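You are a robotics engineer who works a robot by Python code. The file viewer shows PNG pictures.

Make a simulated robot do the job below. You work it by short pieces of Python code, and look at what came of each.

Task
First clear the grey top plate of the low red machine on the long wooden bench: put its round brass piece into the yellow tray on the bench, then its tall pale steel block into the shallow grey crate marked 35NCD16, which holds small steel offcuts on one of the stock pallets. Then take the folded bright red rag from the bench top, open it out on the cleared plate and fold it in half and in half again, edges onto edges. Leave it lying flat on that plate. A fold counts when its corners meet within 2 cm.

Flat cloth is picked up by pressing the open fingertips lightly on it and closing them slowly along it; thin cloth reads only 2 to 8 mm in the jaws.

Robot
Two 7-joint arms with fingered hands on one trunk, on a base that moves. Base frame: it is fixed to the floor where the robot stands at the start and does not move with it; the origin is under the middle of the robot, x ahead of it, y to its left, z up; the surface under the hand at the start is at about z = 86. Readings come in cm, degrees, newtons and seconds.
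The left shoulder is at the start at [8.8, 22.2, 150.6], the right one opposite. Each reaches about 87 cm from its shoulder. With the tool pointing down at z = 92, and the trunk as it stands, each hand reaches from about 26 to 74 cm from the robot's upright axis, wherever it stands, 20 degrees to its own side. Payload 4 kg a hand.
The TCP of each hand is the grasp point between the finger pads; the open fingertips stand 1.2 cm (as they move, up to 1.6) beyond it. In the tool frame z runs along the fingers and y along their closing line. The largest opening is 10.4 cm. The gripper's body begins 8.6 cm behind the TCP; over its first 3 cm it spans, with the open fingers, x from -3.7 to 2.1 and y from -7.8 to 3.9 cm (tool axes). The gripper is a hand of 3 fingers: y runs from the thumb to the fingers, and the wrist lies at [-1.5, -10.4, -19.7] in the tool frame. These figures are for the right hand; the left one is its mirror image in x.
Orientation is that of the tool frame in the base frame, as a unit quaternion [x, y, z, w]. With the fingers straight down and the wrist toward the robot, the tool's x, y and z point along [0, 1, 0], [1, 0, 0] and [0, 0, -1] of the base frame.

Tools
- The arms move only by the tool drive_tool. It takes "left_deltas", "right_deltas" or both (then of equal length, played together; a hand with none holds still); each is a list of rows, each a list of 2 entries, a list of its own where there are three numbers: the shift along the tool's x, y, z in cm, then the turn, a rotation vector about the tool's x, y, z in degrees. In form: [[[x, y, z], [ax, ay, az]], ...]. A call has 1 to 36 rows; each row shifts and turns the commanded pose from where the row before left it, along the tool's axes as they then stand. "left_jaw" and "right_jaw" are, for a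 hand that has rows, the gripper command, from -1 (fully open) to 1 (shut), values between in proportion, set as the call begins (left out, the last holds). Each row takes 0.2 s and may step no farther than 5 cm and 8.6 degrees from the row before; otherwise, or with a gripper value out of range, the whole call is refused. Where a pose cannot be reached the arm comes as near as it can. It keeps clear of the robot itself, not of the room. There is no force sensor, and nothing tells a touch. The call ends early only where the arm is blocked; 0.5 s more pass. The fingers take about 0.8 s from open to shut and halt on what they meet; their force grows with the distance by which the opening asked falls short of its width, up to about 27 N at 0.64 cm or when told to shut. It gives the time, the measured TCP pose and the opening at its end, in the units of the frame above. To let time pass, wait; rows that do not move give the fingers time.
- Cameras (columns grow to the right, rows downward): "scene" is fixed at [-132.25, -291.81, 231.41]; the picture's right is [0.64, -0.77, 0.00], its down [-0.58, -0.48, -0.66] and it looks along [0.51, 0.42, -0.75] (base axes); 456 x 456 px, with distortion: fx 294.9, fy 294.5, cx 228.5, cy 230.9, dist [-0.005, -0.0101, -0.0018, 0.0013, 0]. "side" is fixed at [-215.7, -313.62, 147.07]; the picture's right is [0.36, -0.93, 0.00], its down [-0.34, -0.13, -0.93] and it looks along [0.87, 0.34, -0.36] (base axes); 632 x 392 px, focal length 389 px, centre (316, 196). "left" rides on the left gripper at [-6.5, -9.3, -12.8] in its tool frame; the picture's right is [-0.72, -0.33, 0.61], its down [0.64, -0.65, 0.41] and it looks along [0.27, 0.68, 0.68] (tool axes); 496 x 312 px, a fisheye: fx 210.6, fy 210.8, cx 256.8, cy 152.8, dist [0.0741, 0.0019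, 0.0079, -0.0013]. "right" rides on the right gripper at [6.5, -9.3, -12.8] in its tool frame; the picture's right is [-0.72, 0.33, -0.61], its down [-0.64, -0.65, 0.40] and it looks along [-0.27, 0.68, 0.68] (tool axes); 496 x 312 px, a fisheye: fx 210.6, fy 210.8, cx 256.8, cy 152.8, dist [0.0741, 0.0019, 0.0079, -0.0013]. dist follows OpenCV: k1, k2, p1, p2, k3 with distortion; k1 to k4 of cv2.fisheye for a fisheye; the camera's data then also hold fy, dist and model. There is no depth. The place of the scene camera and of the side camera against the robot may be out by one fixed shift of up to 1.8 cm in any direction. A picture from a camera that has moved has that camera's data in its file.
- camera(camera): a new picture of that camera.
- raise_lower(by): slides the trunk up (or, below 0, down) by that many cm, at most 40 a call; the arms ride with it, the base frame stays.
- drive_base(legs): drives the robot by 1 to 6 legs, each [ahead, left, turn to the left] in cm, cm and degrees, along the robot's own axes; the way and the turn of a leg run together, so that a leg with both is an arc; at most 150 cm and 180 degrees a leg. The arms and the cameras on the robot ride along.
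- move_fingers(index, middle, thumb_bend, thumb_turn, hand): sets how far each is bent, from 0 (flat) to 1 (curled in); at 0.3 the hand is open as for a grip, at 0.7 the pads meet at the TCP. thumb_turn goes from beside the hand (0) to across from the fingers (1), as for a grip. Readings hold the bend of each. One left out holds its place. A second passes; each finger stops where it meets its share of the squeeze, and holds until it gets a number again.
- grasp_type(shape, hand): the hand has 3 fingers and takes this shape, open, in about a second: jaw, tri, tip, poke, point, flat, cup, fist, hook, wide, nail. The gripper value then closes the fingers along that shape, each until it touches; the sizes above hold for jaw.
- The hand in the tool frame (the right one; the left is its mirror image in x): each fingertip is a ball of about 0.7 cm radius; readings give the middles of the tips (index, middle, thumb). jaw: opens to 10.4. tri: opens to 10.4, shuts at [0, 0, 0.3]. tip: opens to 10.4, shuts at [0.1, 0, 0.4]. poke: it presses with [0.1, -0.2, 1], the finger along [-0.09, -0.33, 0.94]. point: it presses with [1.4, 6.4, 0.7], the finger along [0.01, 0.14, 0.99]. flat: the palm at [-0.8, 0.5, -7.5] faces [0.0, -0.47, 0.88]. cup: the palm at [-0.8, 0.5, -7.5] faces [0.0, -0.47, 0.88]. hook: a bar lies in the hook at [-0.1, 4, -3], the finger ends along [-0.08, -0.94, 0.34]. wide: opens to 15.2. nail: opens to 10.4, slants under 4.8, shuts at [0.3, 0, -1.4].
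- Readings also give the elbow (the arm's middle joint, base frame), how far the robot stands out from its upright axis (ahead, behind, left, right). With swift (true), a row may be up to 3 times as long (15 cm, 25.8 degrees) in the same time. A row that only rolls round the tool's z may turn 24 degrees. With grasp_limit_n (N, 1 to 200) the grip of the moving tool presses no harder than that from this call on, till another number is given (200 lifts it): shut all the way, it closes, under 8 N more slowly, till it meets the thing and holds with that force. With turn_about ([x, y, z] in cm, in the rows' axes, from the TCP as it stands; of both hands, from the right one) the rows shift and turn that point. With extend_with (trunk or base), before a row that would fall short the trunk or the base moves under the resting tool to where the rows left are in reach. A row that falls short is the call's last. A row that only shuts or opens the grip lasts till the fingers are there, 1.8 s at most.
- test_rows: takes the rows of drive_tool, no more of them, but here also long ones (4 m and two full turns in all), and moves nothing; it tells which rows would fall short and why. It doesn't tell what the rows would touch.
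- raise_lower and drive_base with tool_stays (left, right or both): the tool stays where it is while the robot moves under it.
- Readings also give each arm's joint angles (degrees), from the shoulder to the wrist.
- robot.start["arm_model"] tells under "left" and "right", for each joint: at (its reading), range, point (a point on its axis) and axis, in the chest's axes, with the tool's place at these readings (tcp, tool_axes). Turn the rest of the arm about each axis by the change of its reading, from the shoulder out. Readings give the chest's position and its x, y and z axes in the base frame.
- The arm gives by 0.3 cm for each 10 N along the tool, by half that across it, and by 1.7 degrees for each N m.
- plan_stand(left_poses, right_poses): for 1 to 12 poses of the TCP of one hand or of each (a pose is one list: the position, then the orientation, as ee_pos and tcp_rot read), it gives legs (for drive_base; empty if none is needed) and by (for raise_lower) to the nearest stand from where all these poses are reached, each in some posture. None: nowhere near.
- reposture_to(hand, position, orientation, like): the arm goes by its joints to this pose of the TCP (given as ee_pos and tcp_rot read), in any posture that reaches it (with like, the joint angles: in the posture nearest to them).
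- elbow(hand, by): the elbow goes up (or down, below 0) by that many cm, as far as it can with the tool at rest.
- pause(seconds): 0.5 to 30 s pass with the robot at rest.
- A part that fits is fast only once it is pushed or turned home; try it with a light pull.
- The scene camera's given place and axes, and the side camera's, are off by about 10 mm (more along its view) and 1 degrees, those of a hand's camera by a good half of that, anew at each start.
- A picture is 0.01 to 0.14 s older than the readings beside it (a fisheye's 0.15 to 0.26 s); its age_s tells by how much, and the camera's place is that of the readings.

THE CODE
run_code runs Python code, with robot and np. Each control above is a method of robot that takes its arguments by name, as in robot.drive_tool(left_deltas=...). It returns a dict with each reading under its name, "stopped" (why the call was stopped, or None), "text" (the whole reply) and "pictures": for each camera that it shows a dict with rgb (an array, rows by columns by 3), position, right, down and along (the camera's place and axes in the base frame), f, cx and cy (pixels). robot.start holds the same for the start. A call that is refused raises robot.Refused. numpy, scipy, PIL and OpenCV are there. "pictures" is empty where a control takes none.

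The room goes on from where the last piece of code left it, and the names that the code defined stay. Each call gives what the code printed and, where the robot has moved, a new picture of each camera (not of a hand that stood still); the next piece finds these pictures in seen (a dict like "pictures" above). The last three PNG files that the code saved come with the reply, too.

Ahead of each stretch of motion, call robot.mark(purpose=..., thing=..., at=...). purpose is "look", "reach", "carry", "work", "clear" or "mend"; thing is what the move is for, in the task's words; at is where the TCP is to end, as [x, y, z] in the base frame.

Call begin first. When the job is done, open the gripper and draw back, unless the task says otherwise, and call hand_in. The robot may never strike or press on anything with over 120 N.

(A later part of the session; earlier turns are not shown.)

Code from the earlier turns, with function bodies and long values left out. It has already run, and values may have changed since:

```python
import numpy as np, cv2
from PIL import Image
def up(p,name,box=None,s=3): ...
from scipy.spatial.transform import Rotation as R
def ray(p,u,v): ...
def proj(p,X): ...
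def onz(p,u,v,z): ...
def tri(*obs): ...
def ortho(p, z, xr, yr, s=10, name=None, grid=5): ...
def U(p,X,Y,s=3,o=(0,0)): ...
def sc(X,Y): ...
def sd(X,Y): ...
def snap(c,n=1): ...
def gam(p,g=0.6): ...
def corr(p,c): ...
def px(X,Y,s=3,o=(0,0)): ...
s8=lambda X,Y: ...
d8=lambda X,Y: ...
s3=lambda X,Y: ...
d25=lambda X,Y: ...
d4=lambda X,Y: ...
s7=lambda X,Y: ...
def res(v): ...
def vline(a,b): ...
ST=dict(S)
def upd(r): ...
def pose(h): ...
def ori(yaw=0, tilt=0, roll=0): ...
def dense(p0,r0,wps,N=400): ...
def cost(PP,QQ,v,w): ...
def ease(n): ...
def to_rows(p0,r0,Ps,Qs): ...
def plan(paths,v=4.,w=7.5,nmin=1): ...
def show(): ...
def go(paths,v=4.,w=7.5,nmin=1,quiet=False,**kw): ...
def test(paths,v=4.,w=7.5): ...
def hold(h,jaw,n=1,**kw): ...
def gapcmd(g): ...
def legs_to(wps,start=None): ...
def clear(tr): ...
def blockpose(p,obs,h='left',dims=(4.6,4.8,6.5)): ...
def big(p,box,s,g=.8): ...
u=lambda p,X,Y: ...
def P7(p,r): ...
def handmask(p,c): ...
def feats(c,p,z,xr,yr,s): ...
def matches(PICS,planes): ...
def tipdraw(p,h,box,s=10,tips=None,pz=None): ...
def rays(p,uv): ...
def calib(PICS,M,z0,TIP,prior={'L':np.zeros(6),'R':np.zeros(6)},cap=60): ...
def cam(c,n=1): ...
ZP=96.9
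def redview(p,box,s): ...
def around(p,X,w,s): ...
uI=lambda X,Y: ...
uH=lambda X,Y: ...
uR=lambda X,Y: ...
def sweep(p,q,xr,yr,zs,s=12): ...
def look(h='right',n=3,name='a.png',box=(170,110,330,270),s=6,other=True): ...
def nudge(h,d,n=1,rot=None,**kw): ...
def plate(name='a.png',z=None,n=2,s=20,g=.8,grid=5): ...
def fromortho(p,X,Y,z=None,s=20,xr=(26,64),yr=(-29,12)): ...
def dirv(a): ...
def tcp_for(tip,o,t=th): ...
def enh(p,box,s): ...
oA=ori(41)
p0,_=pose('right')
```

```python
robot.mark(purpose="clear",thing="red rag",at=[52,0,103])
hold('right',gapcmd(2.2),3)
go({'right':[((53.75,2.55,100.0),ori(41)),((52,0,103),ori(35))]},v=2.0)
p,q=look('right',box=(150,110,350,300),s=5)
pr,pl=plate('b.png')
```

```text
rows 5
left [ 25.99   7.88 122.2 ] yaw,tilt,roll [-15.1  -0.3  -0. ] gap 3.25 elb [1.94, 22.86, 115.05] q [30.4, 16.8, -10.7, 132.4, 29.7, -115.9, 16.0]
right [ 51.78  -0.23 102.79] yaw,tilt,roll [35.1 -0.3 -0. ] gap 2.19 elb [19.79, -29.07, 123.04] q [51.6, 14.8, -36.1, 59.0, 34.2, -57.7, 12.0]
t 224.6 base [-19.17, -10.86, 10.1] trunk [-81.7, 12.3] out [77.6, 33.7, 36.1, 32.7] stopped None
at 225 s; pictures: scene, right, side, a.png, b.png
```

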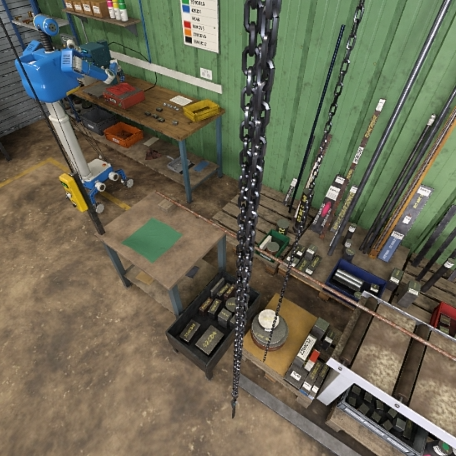

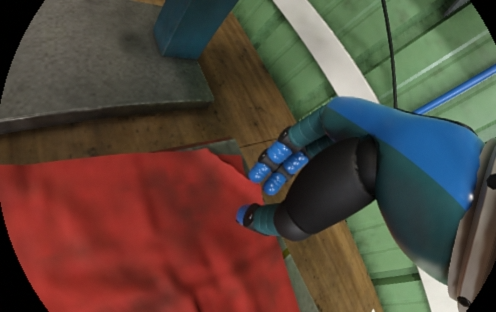

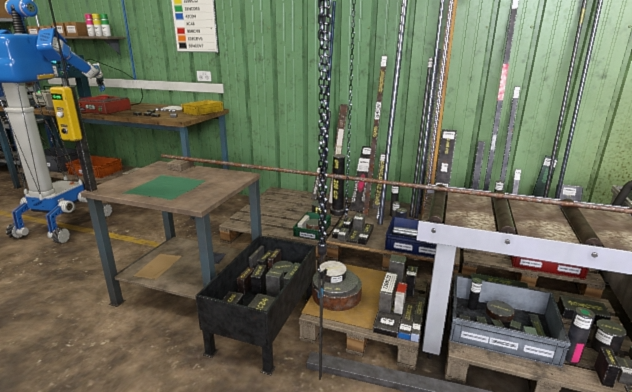

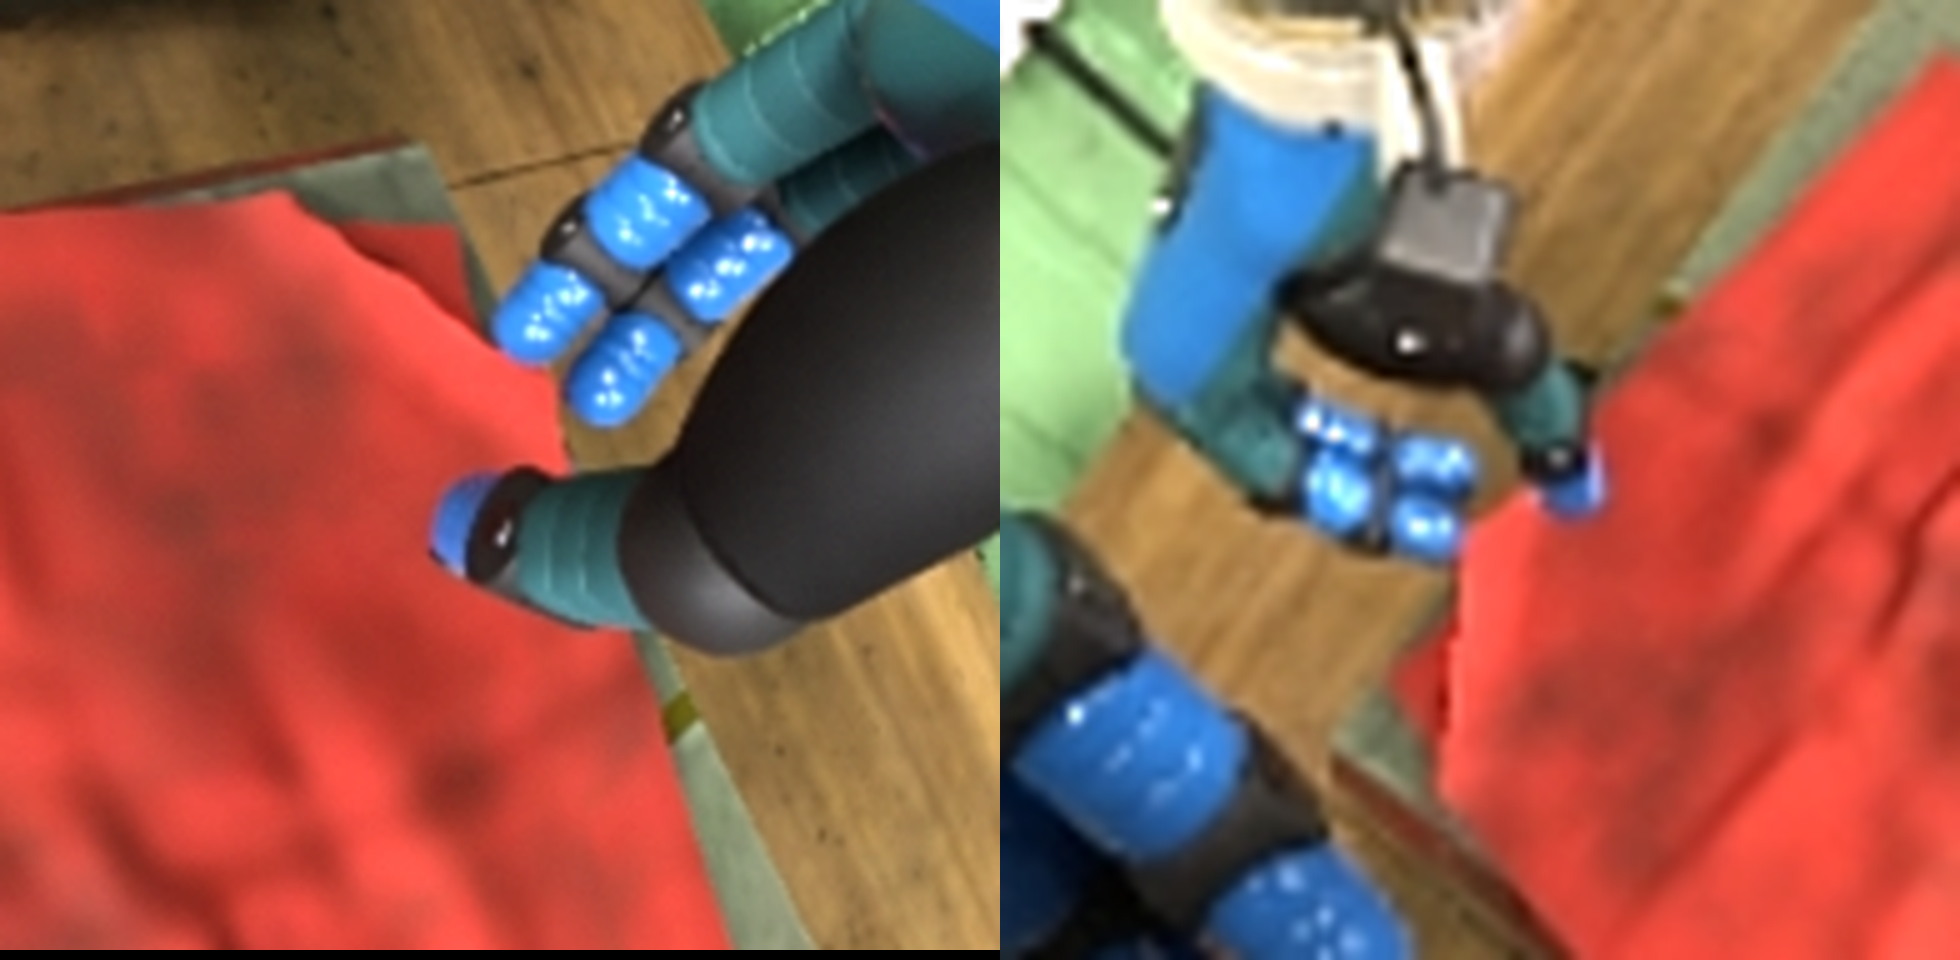

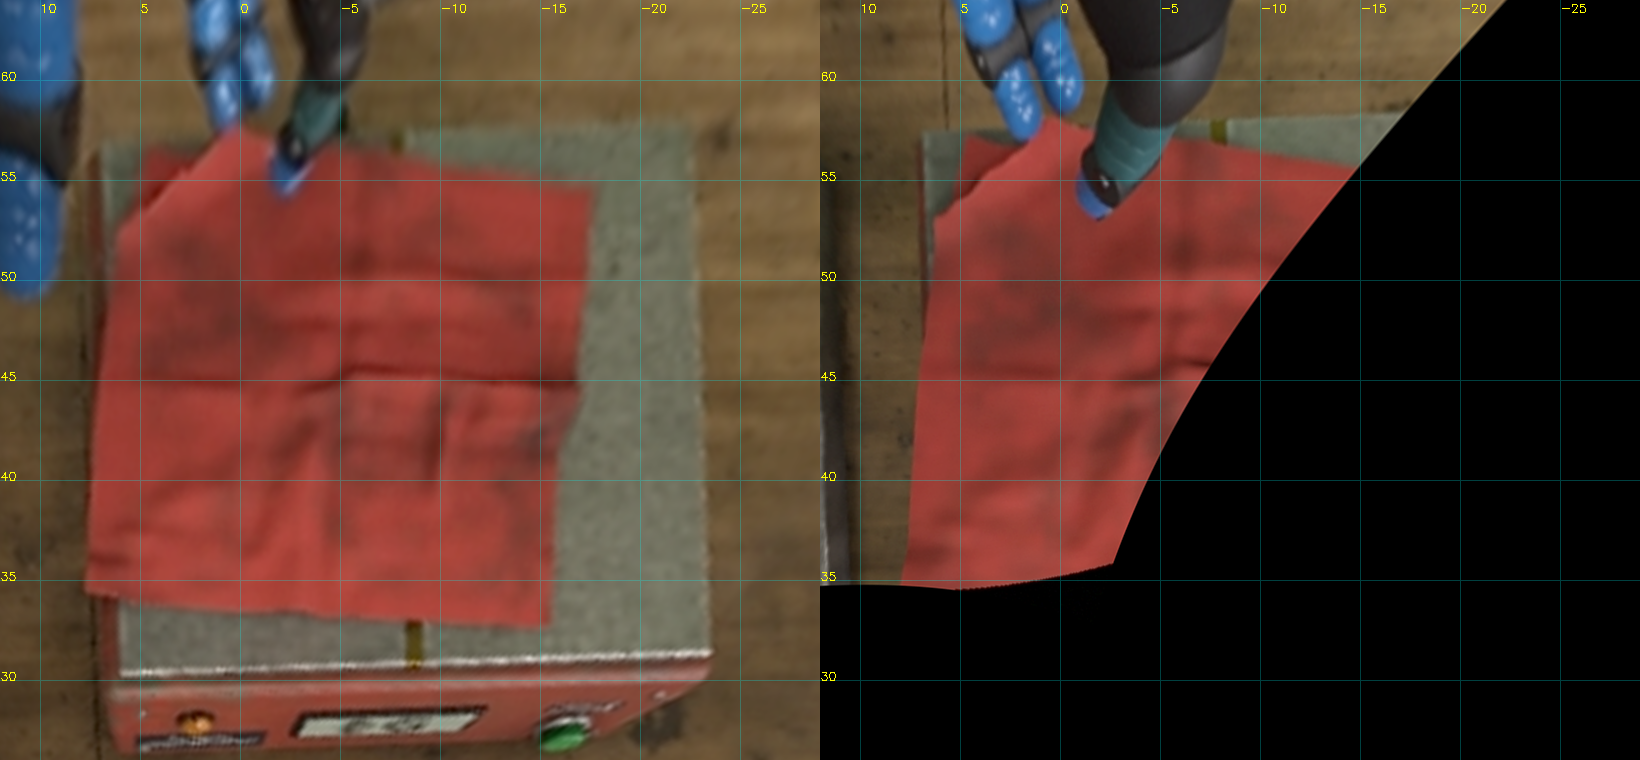

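```python
print(pr['position'],pl['position'])
a=ortho(gam(pl,.8),ZP+.3,(48,61),(-4,10),60,None,1); b=ortho(gam(pr,.8),ZP+.3,(48,61),(-4,10),60,None,1)
Image.fromarray(np.hstack([a,b])).save('a.png')
```

```text
[ 40.63  -0.39 115.12] [ 15.08   4.24 134.93]
at 225 s; pictures: a.png
```

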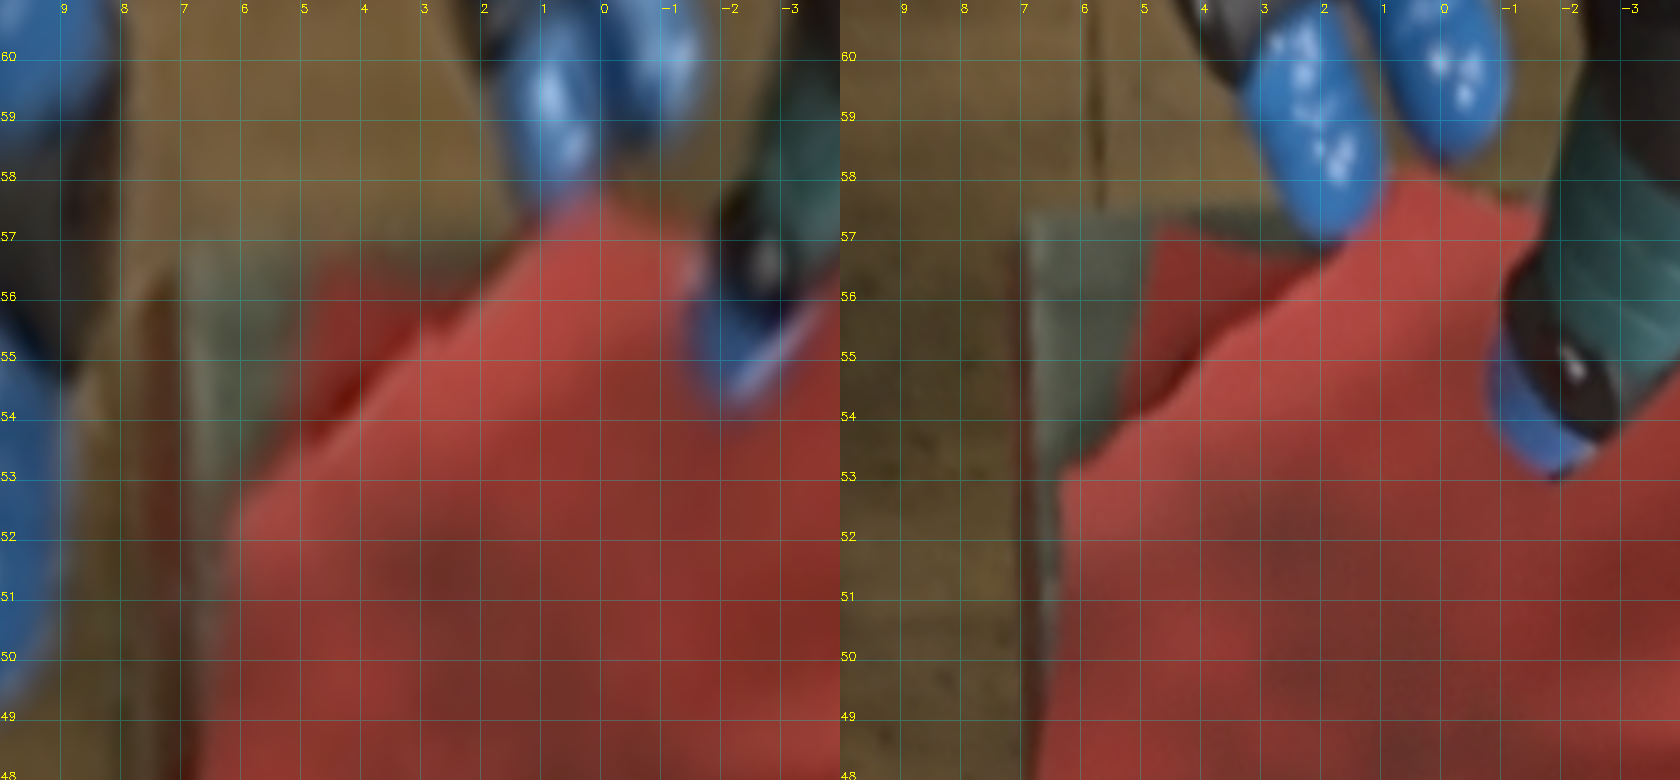

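```python
robot.mark(purpose="reach",thing="red rag",at=[44.2,-13.8,100.3])
go({'right':[((47,-9,103),ori(10)),((44.2,-13.8,100.3),ori(-5))]},v=3.0,right_jaw=gapcmd(4.9))
print([k for k in ST.keys()])
for k in ST:
    if 'tip' in k or 'finger' in k: print(k,ST[k])
pr,pl=plate('b.png')
```

```text
rows 7
left [ 25.88   7.8  122.11] yaw,tilt,roll [-15.1  -0.3  -0. ] gap 3.25 elb [1.72, 22.81, 115.12] q [30.4, 16.8, -10.7, 132.4, 29.7, -115.8, 15.9]
right [ 44.3  -13.75 100.27] yaw,tilt,roll [-5.3 -0.3 -0.3] gap 4.78 elb [12.11, -37.87, 115.52] q [29.7, 23.5, -33.1, 92.5, 6.1, -81.7, 55.2]
t 227.2 base [-19.17, -10.86, 10.1] trunk [-81.7, 12.3] out [68.1, 33.7, 36.0, 39.9] stopped None
['stopped', 'text', 'clock', 'left_ee_pos', 'left_tcp_rot', 'left_finger_gap', 'left_shape', 'left_bend', 'left_fingertips', 'left_joint angles', 'left_elbow', 'right_ee_pos', 'right_tcp_rot', 'right_finger_gap', 'right_shape', 'right_bend', 'right_fingertips', 'right_joint angles', 'right_elbow', 'trunk travel left (down, up)', 'robot x, y, heading', 'stands out', 'chest position', 'chest axes', 'pictures', 'arm_model', "right joints allow a turn about the tool's z of", 'right hand out of reach, approached as far as the arm can', "left joints allow a turn about the tool's z of", 'left hand out of reach, approached as far as the arm can', 'cut short', 'stopped in leg 3']
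left_finger_gap 3.25
left_fingertips [[-0.52, 2.44, 0.32], [1.18, 2.44, 0.39], [0.05, -2.52, 0.34]]
right_finger_gap 4.78
right_fingertips [[0.61, 3.17, 0.44], [-1.12, 3.21, 0.38], [0.02, -3.16, 0.32]]
at 227 s; pictures: scene, right, side, b.png
```

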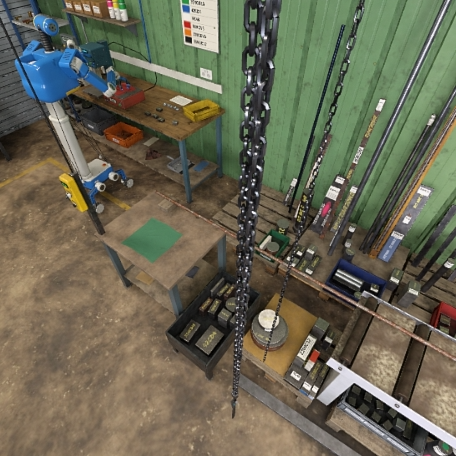

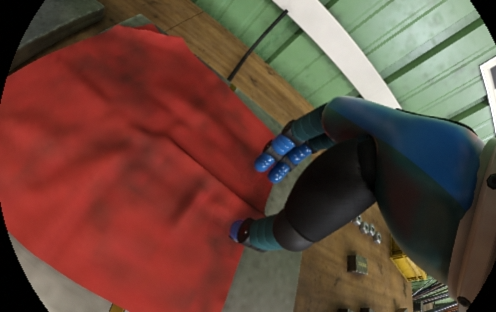

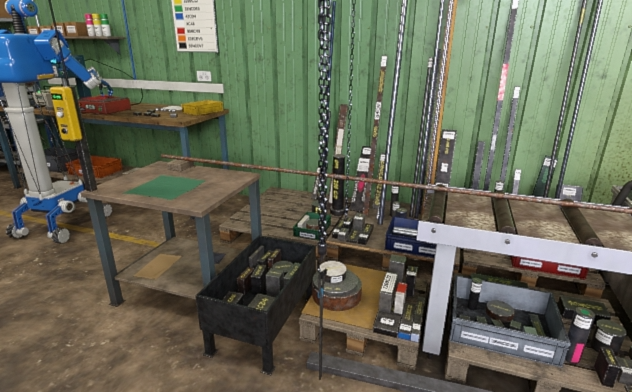

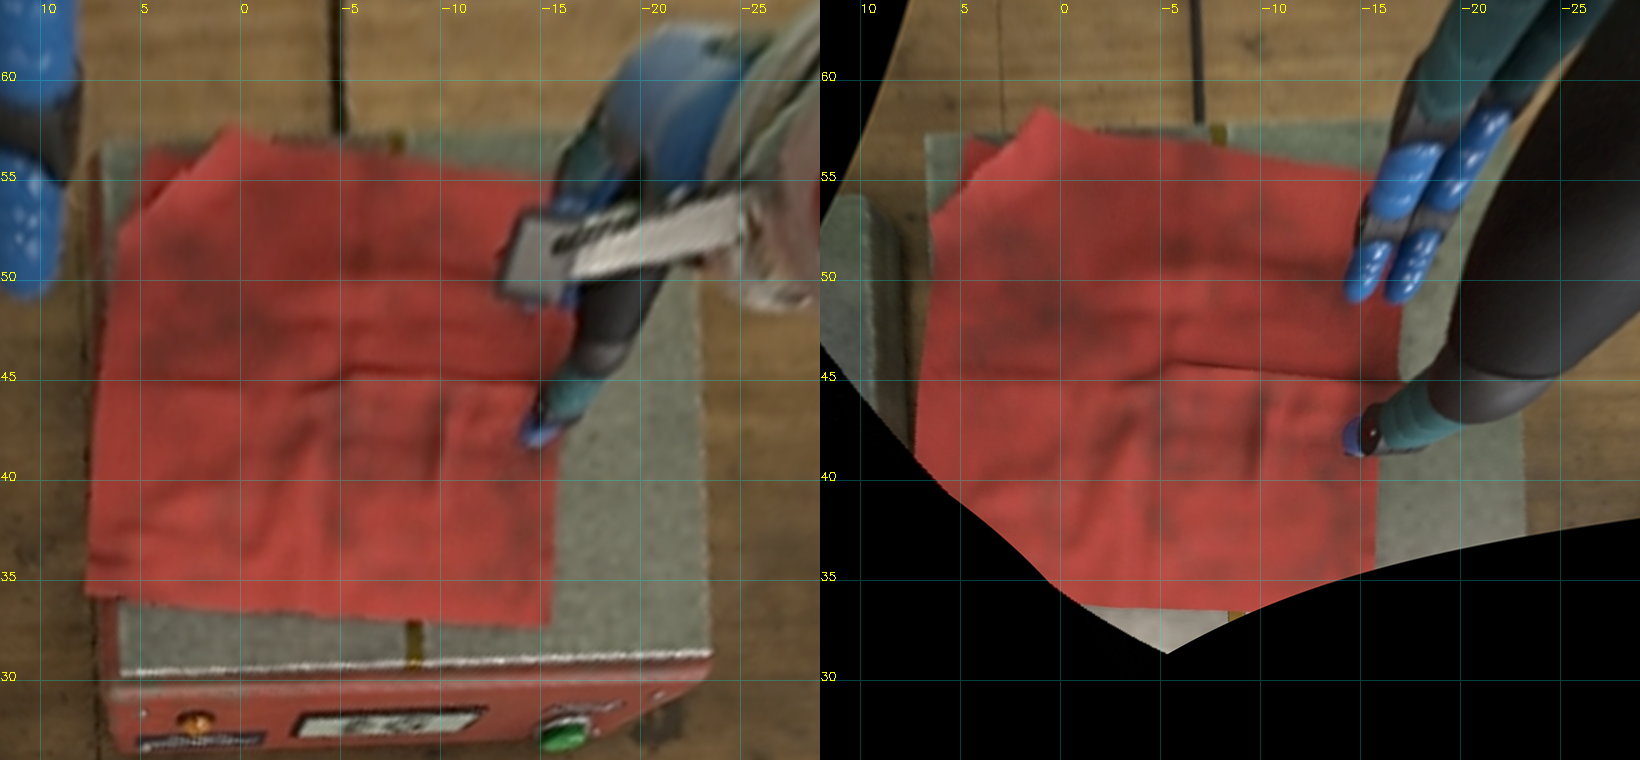

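```python
robot.mark(purpose="work",thing="red rag",at=[44.7,-18.4,97.9])
go({'right':[((44.2,-13.8,97.87),ori(-5))]},v=1.2)
hold('right',gapcmd(5.6),1); hold('right',gapcmd(6.3),1); show()
go({'right':[((44.7,-18.4,97.87),ori(1.2))]},v=1.0)
pr,pl=plate('b.png')
```

```text
rows 3
left [ 25.87   7.79 122.13] yaw,tilt,roll [-15.1  -0.3  -0. ] gap 3.25 elb [1.72, 22.81, 115.12] q [30.4, 16.8, -10.7, 132.4, 29.7, -115.8, 15.9]
right [ 44.02 -13.73  98.01] yaw,tilt,roll [-4.8 -0.1  0.1] gap 4.79 elb [11.5, -37.56, 115.0] q [28.4, 22.9, -33.9, 89.9, 4.9, -77.8, 55.6]
t 228.2 base [-19.17, -10.86, 10.1] trunk [-81.7, 12.3] out [68.1, 33.7, 36.0, 39.7] stopped None
left [ 25.84   7.8  122.13] yaw,tilt,roll [-15.1  -0.2  -0.1] gap 3.25 elb [1.72, 22.81, 115.12] q [30.4, 16.8, -10.7, 132.3, 29.7, -115.7, 15.9]
right [ 43.98 -13.76  98.01] yaw,tilt,roll [-4.8 -0.   0. ] gap 6.35 elb [11.5, -37.56, 115.0] q [28.3, 22.9, -33.9, 90.0, 4.8, -77.7, 55.6]
t 229.5 base [-19.17, -10.86, 10.1] trunk [-81.7, 12.3] out [68.5, 33.7, 36.0, 39.7] stopped None
rows 6
left [ 25.96   7.85 122.05] yaw,tilt,roll [-15.1  -0.2  -0.1] gap 3.25 elb [1.96, 22.89, 115.24] q [30.3, 16.9, -10.7, 132.3, 29.6, -115.6, 15.9]
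right [ 44.87 -18.16  98.01] yaw,tilt,roll [1.2 0.4 0.6] gap 6.28 elb [10.85, -42.14, 115.96] q [25.7, 30.4, -31.9, 92.4, 12.5, -70.9, 48.4]
t 231.0 base [-19.17, -10.86, 10.1] trunk [-81.7, 12.3] out [68.5, 33.7, 36.0, 44.0] stopped None
at 231 s; pictures: scene, right, side, b.png
```

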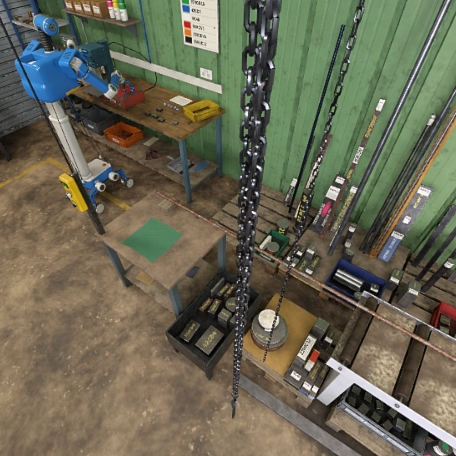

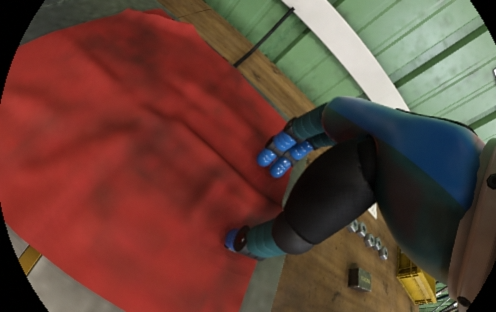

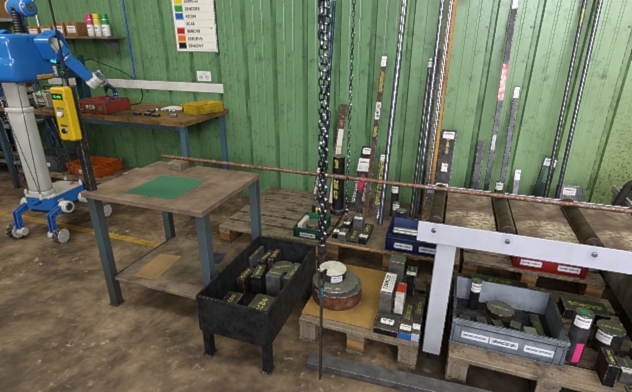

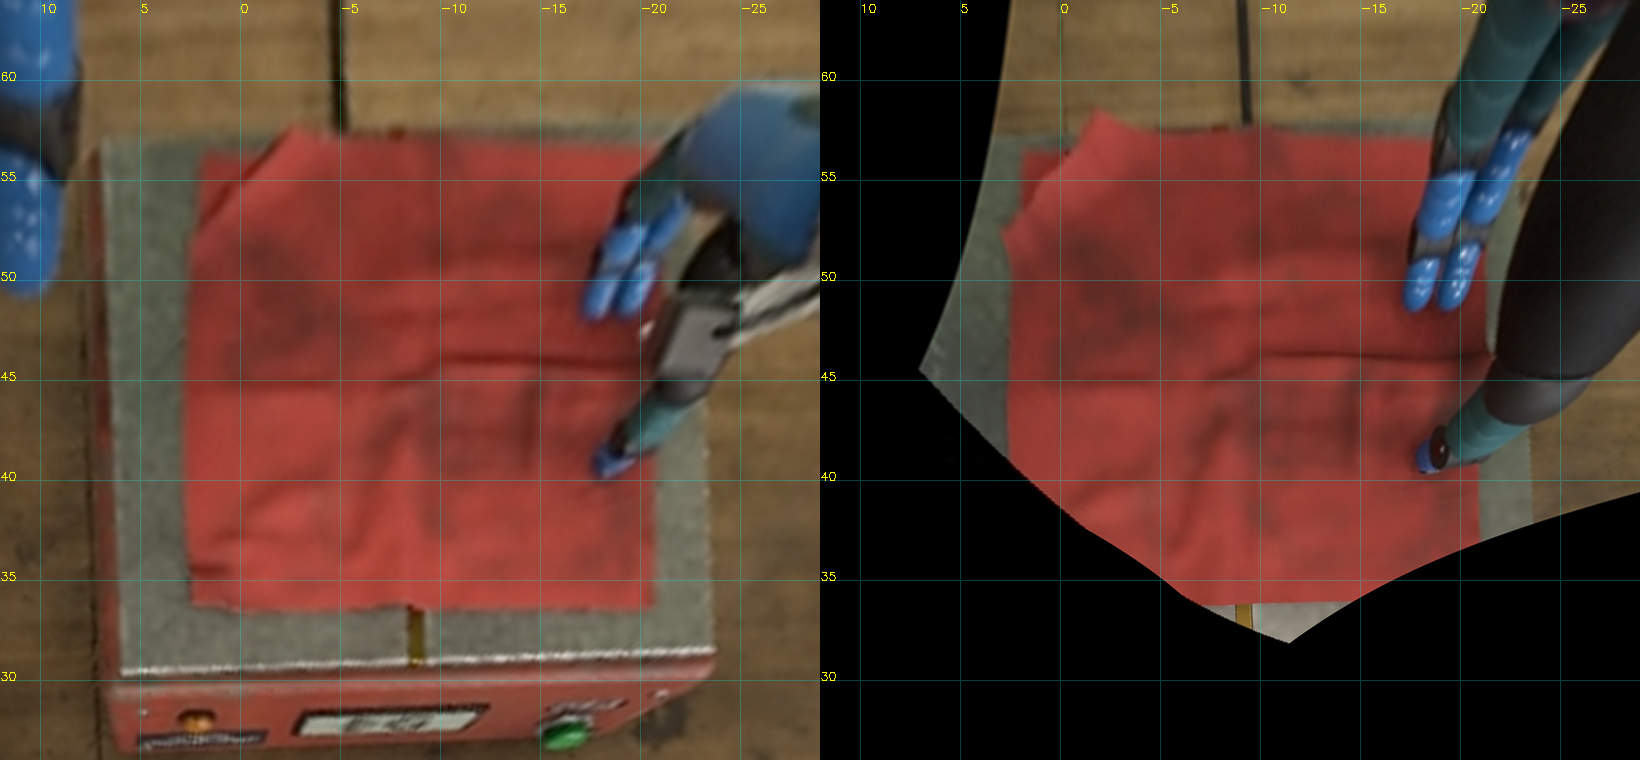

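```python
robot.mark(purpose="work",thing="red rag",at=[43.2,-18.5,97.9])
p0,_=pose('right')
go({'right':[((43.1,-18.5,97.87),ori(1.2))]},v=0.8,quiet=True)
robot.mark(purpose="clear",thing="red rag",at=[44,-18.5,102])
go({'right':[((43.1,-18.5,99.5),ori(1.2)),((44,-18.5,102),ori(10))]},v=2)
pr,pl=plate('b.png')
def P(pos,o): return [*map(float,pos),*map(float,o.as_quat())]
Lp=[P((34,-18,98),ori(-90)),P((34,-10,108),ori(-90)),P((34,-1.5,99),ori(-90))]
Rp=[P((53.5,-18,98),ori(90)),P((53.5,-10,108),ori(90)),P((53.5,-1.5,99),ori(90))]
try:
    r=robot.plan_stand(left_poses=Lp,right_poses=Rp); print(r['text'])
except Exception as e: print(e)
am=robot.start['arm_model']; print(am)
```

```text
rows 4
left [ 26.01   7.67 122.13] yaw,tilt,roll [-15.1  -0.3  -0. ] gap 3.25 elb [1.96, 22.89, 115.24] q [30.3, 16.8, -10.7, 132.3, 29.7, -115.7, 15.9]
right [ 44.12 -18.61 101.55] yaw,tilt,roll [ 9.8 -0.7 -0.1] gap 6.27 elb [11.39, -44.14, 117.64] q [26.5, 34.7, -30.4, 98.3, 21.0, -72.8, 39.7]
t 233.5 base [-19.17, -10.86, 10.1] trunk [-81.7, 12.3] out [67.8, 33.7, 36.0, 46.2] stopped None
legs: [[15.0, 0.0, 0.0]]
by: -10.0
{'left': {'at': [60.79, 33.86, -52.94, 115.57, 36.83, -101.28, 75.0], 'range': [[-66.0, 170.0], [-23.0, 147.0], [-147.0, 147.0], [2.0, 144.0], [-164.0, 164.0], [-115.0, 115.0], [-172.0, 172.0]], 'point': [[6.68, 15.69, 0.08], [8.48, 22.37, 1.09], [16.52, 26.33, -2.37], [36.74, 33.0, -9.93], [40.51, 23.31, -7.5], [42.34, 2.71, -0.74], [45.66, 2.7, -5.12]], 'axis': [[0.0006, -0.9557, -0.2943], [0.4862, -0.2569, 0.8352], [-0.8369, -0.4118, 0.3605], [-0.2365, -0.3219, -0.9168], [-0.0841, 0.9468, -0.3107], [-0.7695, -0.2598, -0.5834], [-0.6044, 0.0012, 0.7967]], 'slides': [False, False, False, False, False, False, False], 'tcp': [52.84, 1.17, -20.43], 'tool_axes': [[0.0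, 1.0, -0.0015], [1.0, 0.0001, 0.0032], [0.0032, -0.0015, -1.0]]}, 'right': {'at': [-4.31, 43.54, 14.54, 123.21, 43.04, -82.63, 12.02], 'range': [[-66.0, 170.0], [-23.0, 147.0], [-147.0, 147.0], [2.0, 144.0], [-164.0, 164.0], [-115.0, 115.0], [-172.0, 172.0]], 'point': [[6.68, -15.31, 0.12], [6.52, -22.31, 0.13], [5.89, -28.93, -6.79], [7.33, -44.97, -22.65], [17.48, -44.91, -19.33], [35.98, -40.4, -8.81], [39.31, -40.41, -13.2]], 'axis': [[-0.0006, -0.955, 0.2967], [-0.9973, 0.0223, 0.0697], [-0.0658, -0.689, -0.7218], [-0.2194, -0.6957, 0.684], [0.8505, 0.2071, 0.4835], [0.1659, -0.9779, 0.1272], [0.6042, -0.0012, -0.7969]], 'slides': [False, False, False, False, False, False, False], 'tcp': [46.49, -38.92, -28.51], 'tool_axes': [[0.0001, 1.0, -0.0014], [1.0, -0.0001, 0.003], [0.003, -0.0014, -1.0]]}}
at 233 s; pictures: scene, right, side, b.png
```

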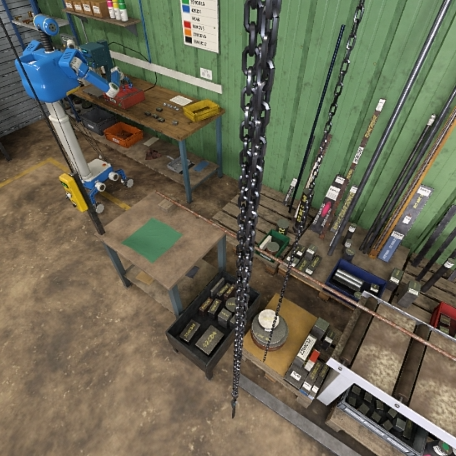

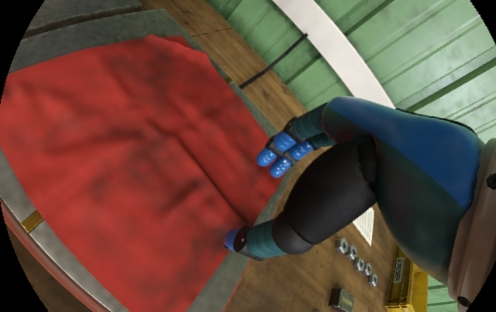

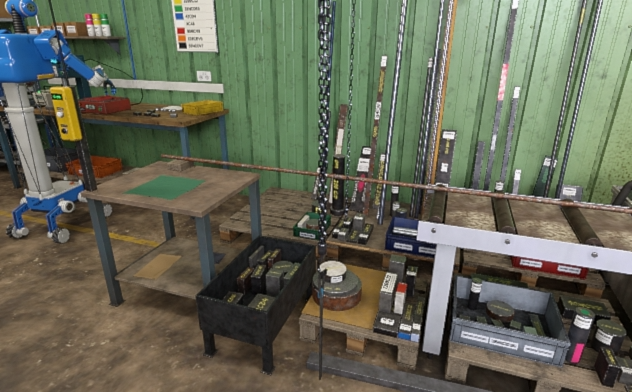

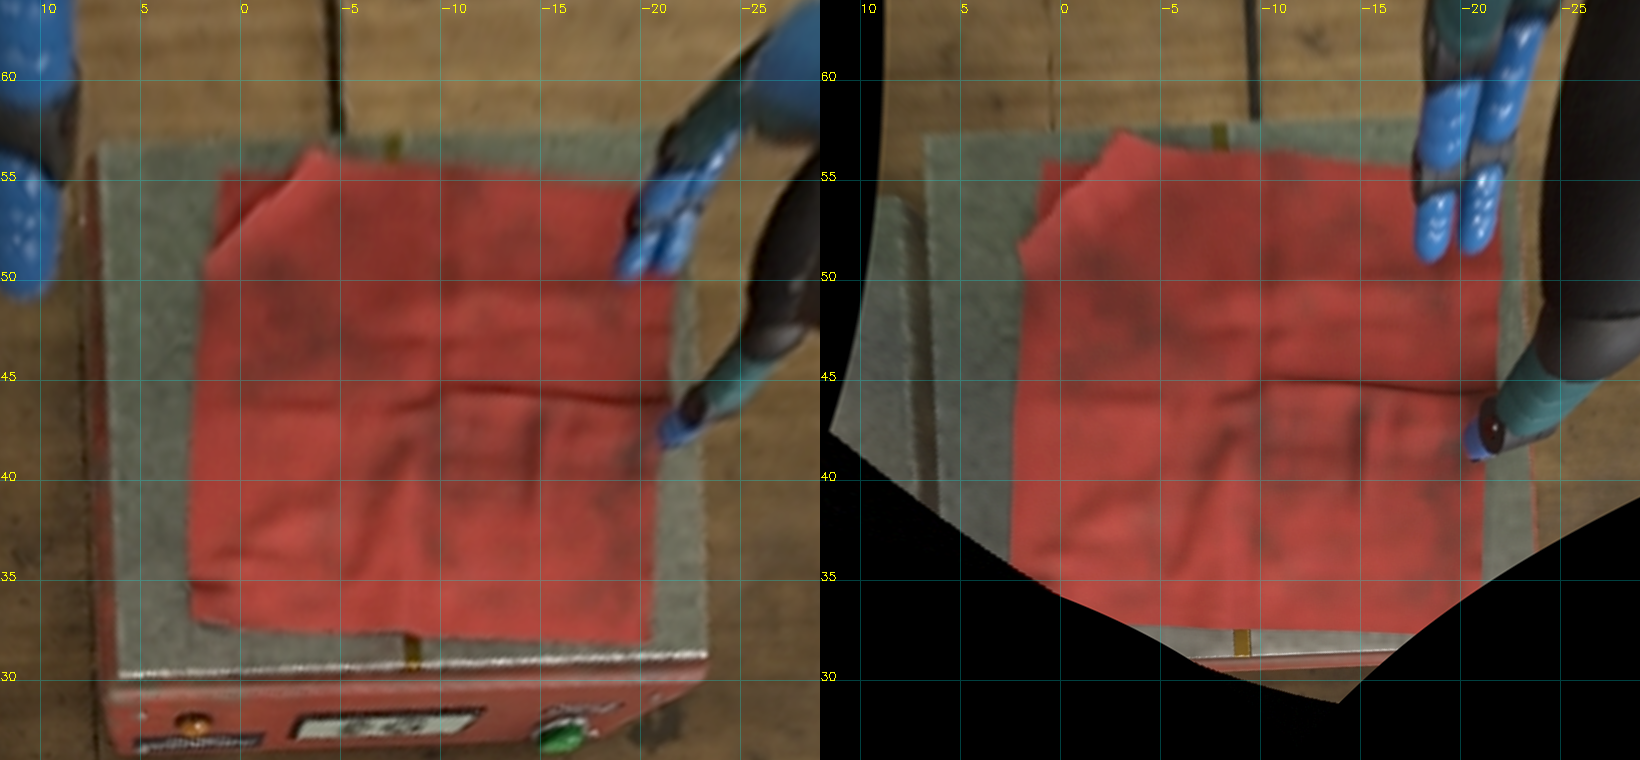

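```python
print(ST['chest position'],ST['chest axes'])
def fk(h,q,cp=None,ca=None,pts=False):
    m=am[h]; cp=np.array(ST['chest position'],float) if cp is None else cp; ca=np.array(ST['chest axes'],float).T if ca is None else ca
    Rm=np.eye(3); t=np.zeros(3); Ps=[]
    for i in range(7):
        a=np.array(m['axis'][i]); p=np.array(m['point'][i]); Ps.append(cp+ca@(Rm@p+t))
        Ri=R.from_rotvec(a/np.linalg.norm(a)*np.radians(q[i]-m['at'][i])).as_matrix()
        t=Rm@(p-Ri@p)+t; Rm=Rm@Ri
    pos=cp+ca@(Rm@np.array(m['tcp'])+t); rot=R.from_matrix(ca@Rm@np.array(m['tool_axes']).T)
    return (pos,rot,np.array(Ps)) if pts else (pos,rot)
for h in('left','right'):
    p,r_,Ps=fk(h,ST[h+'_joint angles'],pts=True); print(h,p,pose(h)[0],np.degrees((r_*pose(h)[1].inv()).magnitude()),Ps[3],ST[h+'_elbow'])
from scipy.optimize import least_squares
def ik(h,pos,rot,q0,cp,ca):
    lo,hi=np.array(am[h]['range']).T
    def f(q):
        p,r_=fk(h,q,cp,ca); return np.r_[p-pos,np.degrees((r_*rot.inv()).as_rotvec())*.3,.004*(q-q0)]
    s=least_squares(f,np.clip(q0,lo+2.1,hi-2.1),bounds=(lo+2,hi-2),max_nfev=60); return s.x,np.linalg.norm(s.fun[:6])
def chest(b,dz=0):
    x,y,hd=ST['robot x, y, heading']; Rz=R.from_euler('z',b[2]-hd,degrees=True).as_matrix()
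    cp=np.array(ST['chest position'],float)-[x,y,0]; return Rz@cp+[b[0],b[1],dz],Rz@np.array(ST['chest axes'],float).T
def track(h,path,b,dz=0,q=None,v=False):
    cp,ca=chest(b,dz); q=np.array(ST[h+'_joint angles'],float) if q is None else q; out=[]
    for pos,rot in path:
        q,e=ik(h,np.array(pos,float),rot,q,cp,ca); Ps=fk(h,q,cp,ca,True)[2]; out.append((e,q,Ps))
        if v: print(h,np.round(pos,1),round(e,2),q.round(0),'elb',Ps[3].round(0),'wr',Ps[5].round(0))
    return out
Lpath=[((34,-5,110),ori(-50)),((34,-18,98),ori(-90)),((34,-10,108),ori(-90)),((34,-1.5,99),ori(-90))]
Rpath=[((53,-18,102),ori(45)),((53.5,-19,98),ori(90)),((53.5,-11,108),ori(90)),((53.5,-3,99),ori(90))]
for b,dz in[((-9,-9,10),0),((-7,-9,10),-5),((-9,-12,18),0)]:
    print(b,dz); track('left',Lpath,b,dz,v=True); track('right',Rpath,b,dz,v=True)
```

```text
[-18.73, -10.92, 140.15] [[0.9842, 0.1772, -0.0026], [-0.1772, 0.9842, 0.0006], [0.0027, -0.0001, 1.0]]
left [ 25.8    7.87 122.28] [ 26.01   7.67 122.13] 0.16335560821535855 [  2.01  22.86 115.28] [1.96, 22.89, 115.24]
right [ 43.87 -18.44 101.9 ] [ 44.12 -18.61 101.55] 0.24503776317159212 [ 11.34 -44.05 117.49] [11.39, -44.14, 117.64]
(-9, -9, 10) 0
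left [ 34  -5 110] 0.0 [ 22.  12. -33. 121.  33. -92.  -5.] elb [  8.  21. 112.] wr [ 28.   4. 130.]
left [ 34 -18  98] 0.01 [ 29.  -0. -44.  85.  47. -77. -46.] elb [ 12.  14. 113.] wr [ 36.  -8. 118.]
left [ 34 -10 108] 0.0 [ 31.   9. -35. 103.  55. -92. -40.] elb [ 13.  19. 114.] wr [ 36.   0. 128.]
left [34.  -1.5 99. ] 0.0 [ 22.  17. -32.  98.  58. -86. -56.] elb [  8.  24. 112.] wr [ 36.   9. 119.]
right [ 53 -18 102] 0.01 [ 26.  42. -28.  95.  52. -60.  -4.] elb [ 21. -46. 120.] wr [ 47. -26. 122.]
right [ 53.5 -19.   98. ] 0.01 [ 34.  35. -25.  67.  79. -75. -70.] elb [ 25. -41. 120.] wr [ 55. -29. 118.]
right [ 53.5 -11.  108. ] 0.0 [ 42.  33. -26.  77.  76. -80. -53.] elb [ 28. -39. 123.] wr [ 55. -21. 128.]
right [53.5 -3.  99. ] 0.0 [ 45.  20. -32.  60.  70. -69. -58.] elb [ 28. -31. 121.] wr [ 55. -13. 119.]
(-7, -9, 10) -5
left [ 34  -5 110] 0.0 [  26.   11.  -31.  127.   35. -101.   -0.] elb [ 12.  21. 108.] wr [ 28.   4. 130.]
left [ 34 -18  98] 0.0 [ 30.   1. -44.  95.  47. -83. -39.] elb [ 14.  14. 108.] wr [ 36.  -8. 118.]
left [ 34 -10 108] 0.0 [ 33.   8. -33. 110.  57. -98. -33.] elb [ 16.  19. 110.] wr [ 36.   0. 128.]
left [34.  -1.5 99. ] 0.0 [ 22.  18. -30. 108.  59. -92. -49.] elb [ 10.  24. 108.] wr [ 36.   9. 119.]
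right [ 53 -18 102] 0.01 [ 26.  46. -25. 104.  53. -67.   1.] elb [ 23. -48. 116.] wr [ 47. -26. 122.]
right [ 53.5 -19.   98. ] 0.01 [ 32.  39. -23.  79.  79. -78. -61.] elb [ 26. -44. 116.] wr [ 55. -29. 118.]
right [ 53.5 -11.  108. ] 0.0 [ 43.  36. -24.  86.  78. -84. -45.] elb [ 30. -40. 119.] wr [ 55. -21. 128.]
right [53.5 -3.  99. ] 0.0 [ 43.  24. -32.  73.  70. -73. -49.] elb [ 30. -34. 116.] wr [ 55. -13. 119.]
(-9, -12, 18) 0
left [ 34  -5 110] 0.0 [ 25.   9. -34. 116.  36. -91. -11.] elb [  6.  19. 112.] wr [ 28.   4. 130.]
left [ 34 -18  98] 0.01 [ 31.  -4. -45.  80.  49. -79. -52.] elb [ 10.  11. 114.] wr [ 36.  -8. 118.]
left [ 34 -10 108] 0.0 [ 35.   4. -36.  97.  57. -94. -46.] elb [ 11.  17. 115.] wr [ 36.   0. 128.]
left [34.  -1.5 99. ] 0.0 [ 27.  13. -34.  91.  60. -88. -62.] elb [  6.  21. 113.] wr [ 36.   9. 119.]
right [ 53 -18 102] 0.01 [ 19.  49. -25. 100.  50. -58.   4.] elb [ 23. -49. 121.] wr [ 47. -26. 122.]
right [ 53.5 -19.   98. ] 0.01 [ 26.  41. -21.  75.  80. -72. -64.] elb [ 26. -44. 120.] wr [ 55. -29. 118.]
right [ 53.5 -11.  108. ] 0.0 [ 36.  40. -23.  84.  77. -78. -47.] elb [ 30. -41. 122.] wr [ 55. -21. 128.]
right [53.5 -3.  99. ] 0.0 [ 39.  27. -30.  68.  70. -67. -52.] elb [ 30. -34. 120.] wr [ 55. -13. 119.]
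at 233 s; pictures: none, as the robot has not moved
```

```python
robot.mark(purpose="reach",thing="red rag",at=[54.2,-16.8,101.6])
r=upd(robot.drive_base(legs=[[10.3,0,0]])); show()
pr,pl=plate('b.png',n=3)
```

```text
left [ 36.52   9.74 121.92] yaw,tilt,roll [-15.1  -0.5  -0.2] gap 3.25 elb [12.28, 24.8, 115.12] q [30.3, 16.8, -10.7, 132.2, 29.7, -115.7, 15.9]
right [ 54.51 -16.58 101.39] yaw,tilt,roll [10.  -0.7 -0.2] gap 6.27 elb [21.32, -42.43, 117.13] q [26.5, 34.6, -30.4, 98.2, 21.0, -72.8, 39.7]
t 235.1 base [-8.72, -8.93, 10.1] trunk [-81.7, 12.3] out [68.2, 32.3, 36.0, 46.1] stopped None
at 235 s; pictures: scene, right, left, side, b.png
```

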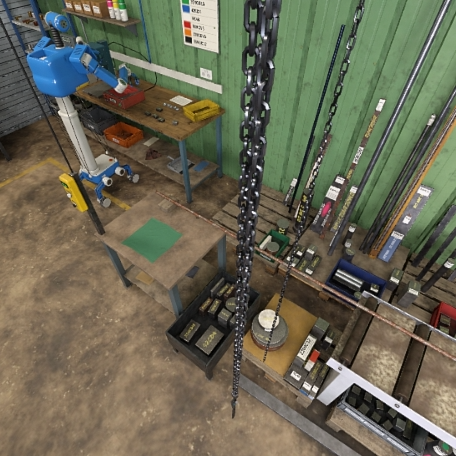

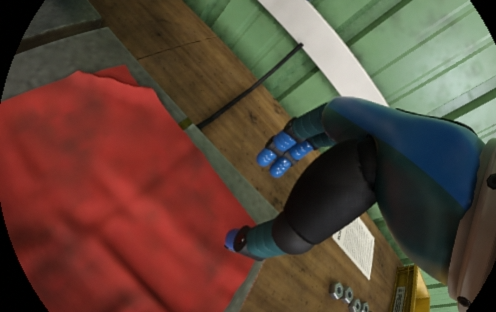

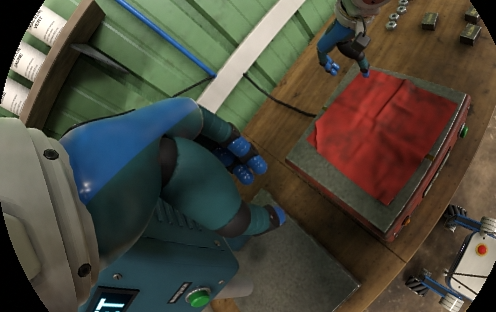

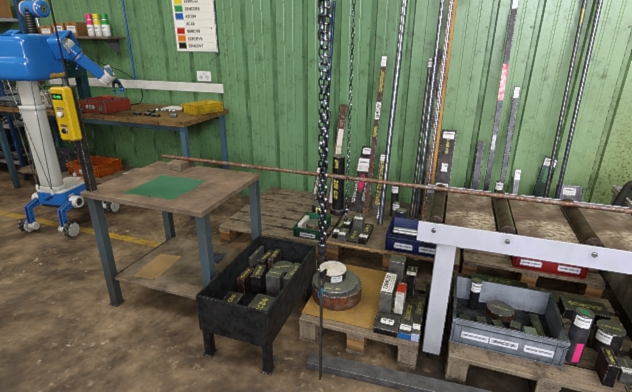

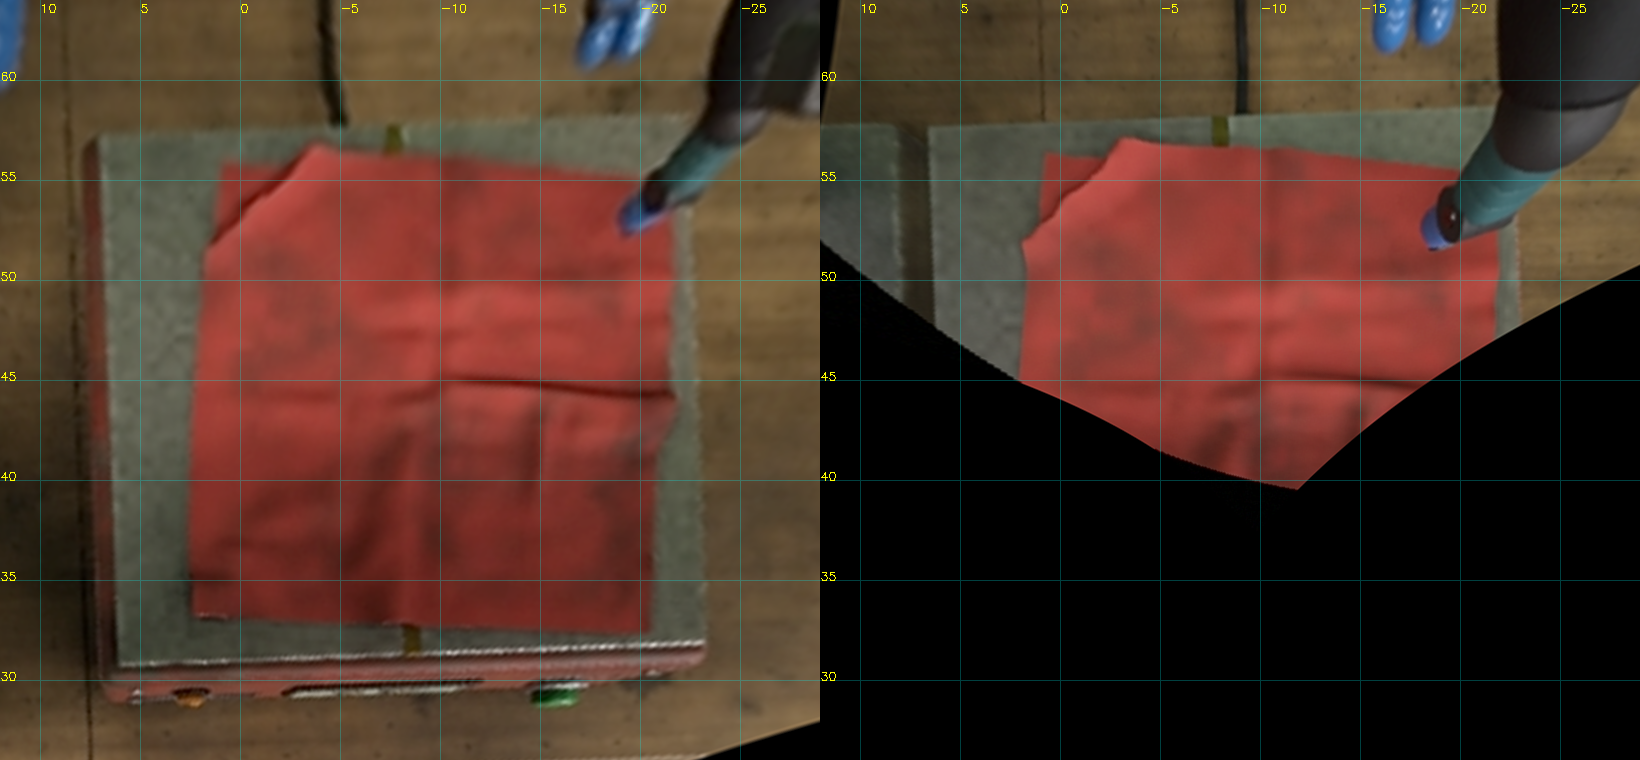

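```python
oR=ori(87); oL=ori(-93)
Cp=np.array([34.25,-18.05]); Bp=np.array([53.45,-19.25])
paths={'left':[((35,-6,111),ori(-58)),((*Cp,100.3),oL)],'right':[((54,-18,102),ori(50)),((*Bp,100.3),oR)]}
t_=test(paths,4)
if 'short' not in t_['text'].lower() or 'no row' in t_['text'].lower():
    robot.mark(purpose="reach",thing="red rag",at=[*Bp,100.3])
    go(paths,v=4,left_jaw=gapcmd(2.0),right_jaw=gapcmd(2.0),grasp_limit_n=5)
    pr,pl=plate('b.png',n=3)
```

```text
every row is in reach
left fingertips at the last pose, as now bent (base frame): [[33.4, -20.6, 100.0], [35.1, -20.7, 100.0], [34.3, -15.7, 100.1]]
right fingertips at the last pose, as now bent (base frame): [[52.8, -15.5, 100.1], [54.5, -15.5, 100.1], [53.0, -23.4, 100.2]]
rows 12
left [ 34.02 -18.25 100.41] yaw,tilt,roll [-93.   -0.1  -0.1] gap 2.05 elb [16.16, 17.63, 116.46] q [39.7, 7.4, -53.5, 87.2, 59.3, -71.5, -38.8]
right [ 53.18 -19.41 100.46] yaw,tilt,roll [86.9 -0.   0. ] gap 1.94 elb [25.26, -44.87, 123.22] q [36.1, 43.8, -34.1, 74.8, 86.9, -68.2, -61.3]
t 238.4 base [-8.72, -8.93, 10.1] trunk [-81.7, 12.3] out [63.9, 32.4, 30.3, 49.2] stopped None
at 238 s; pictures: scene, right, left, side, b.png
```

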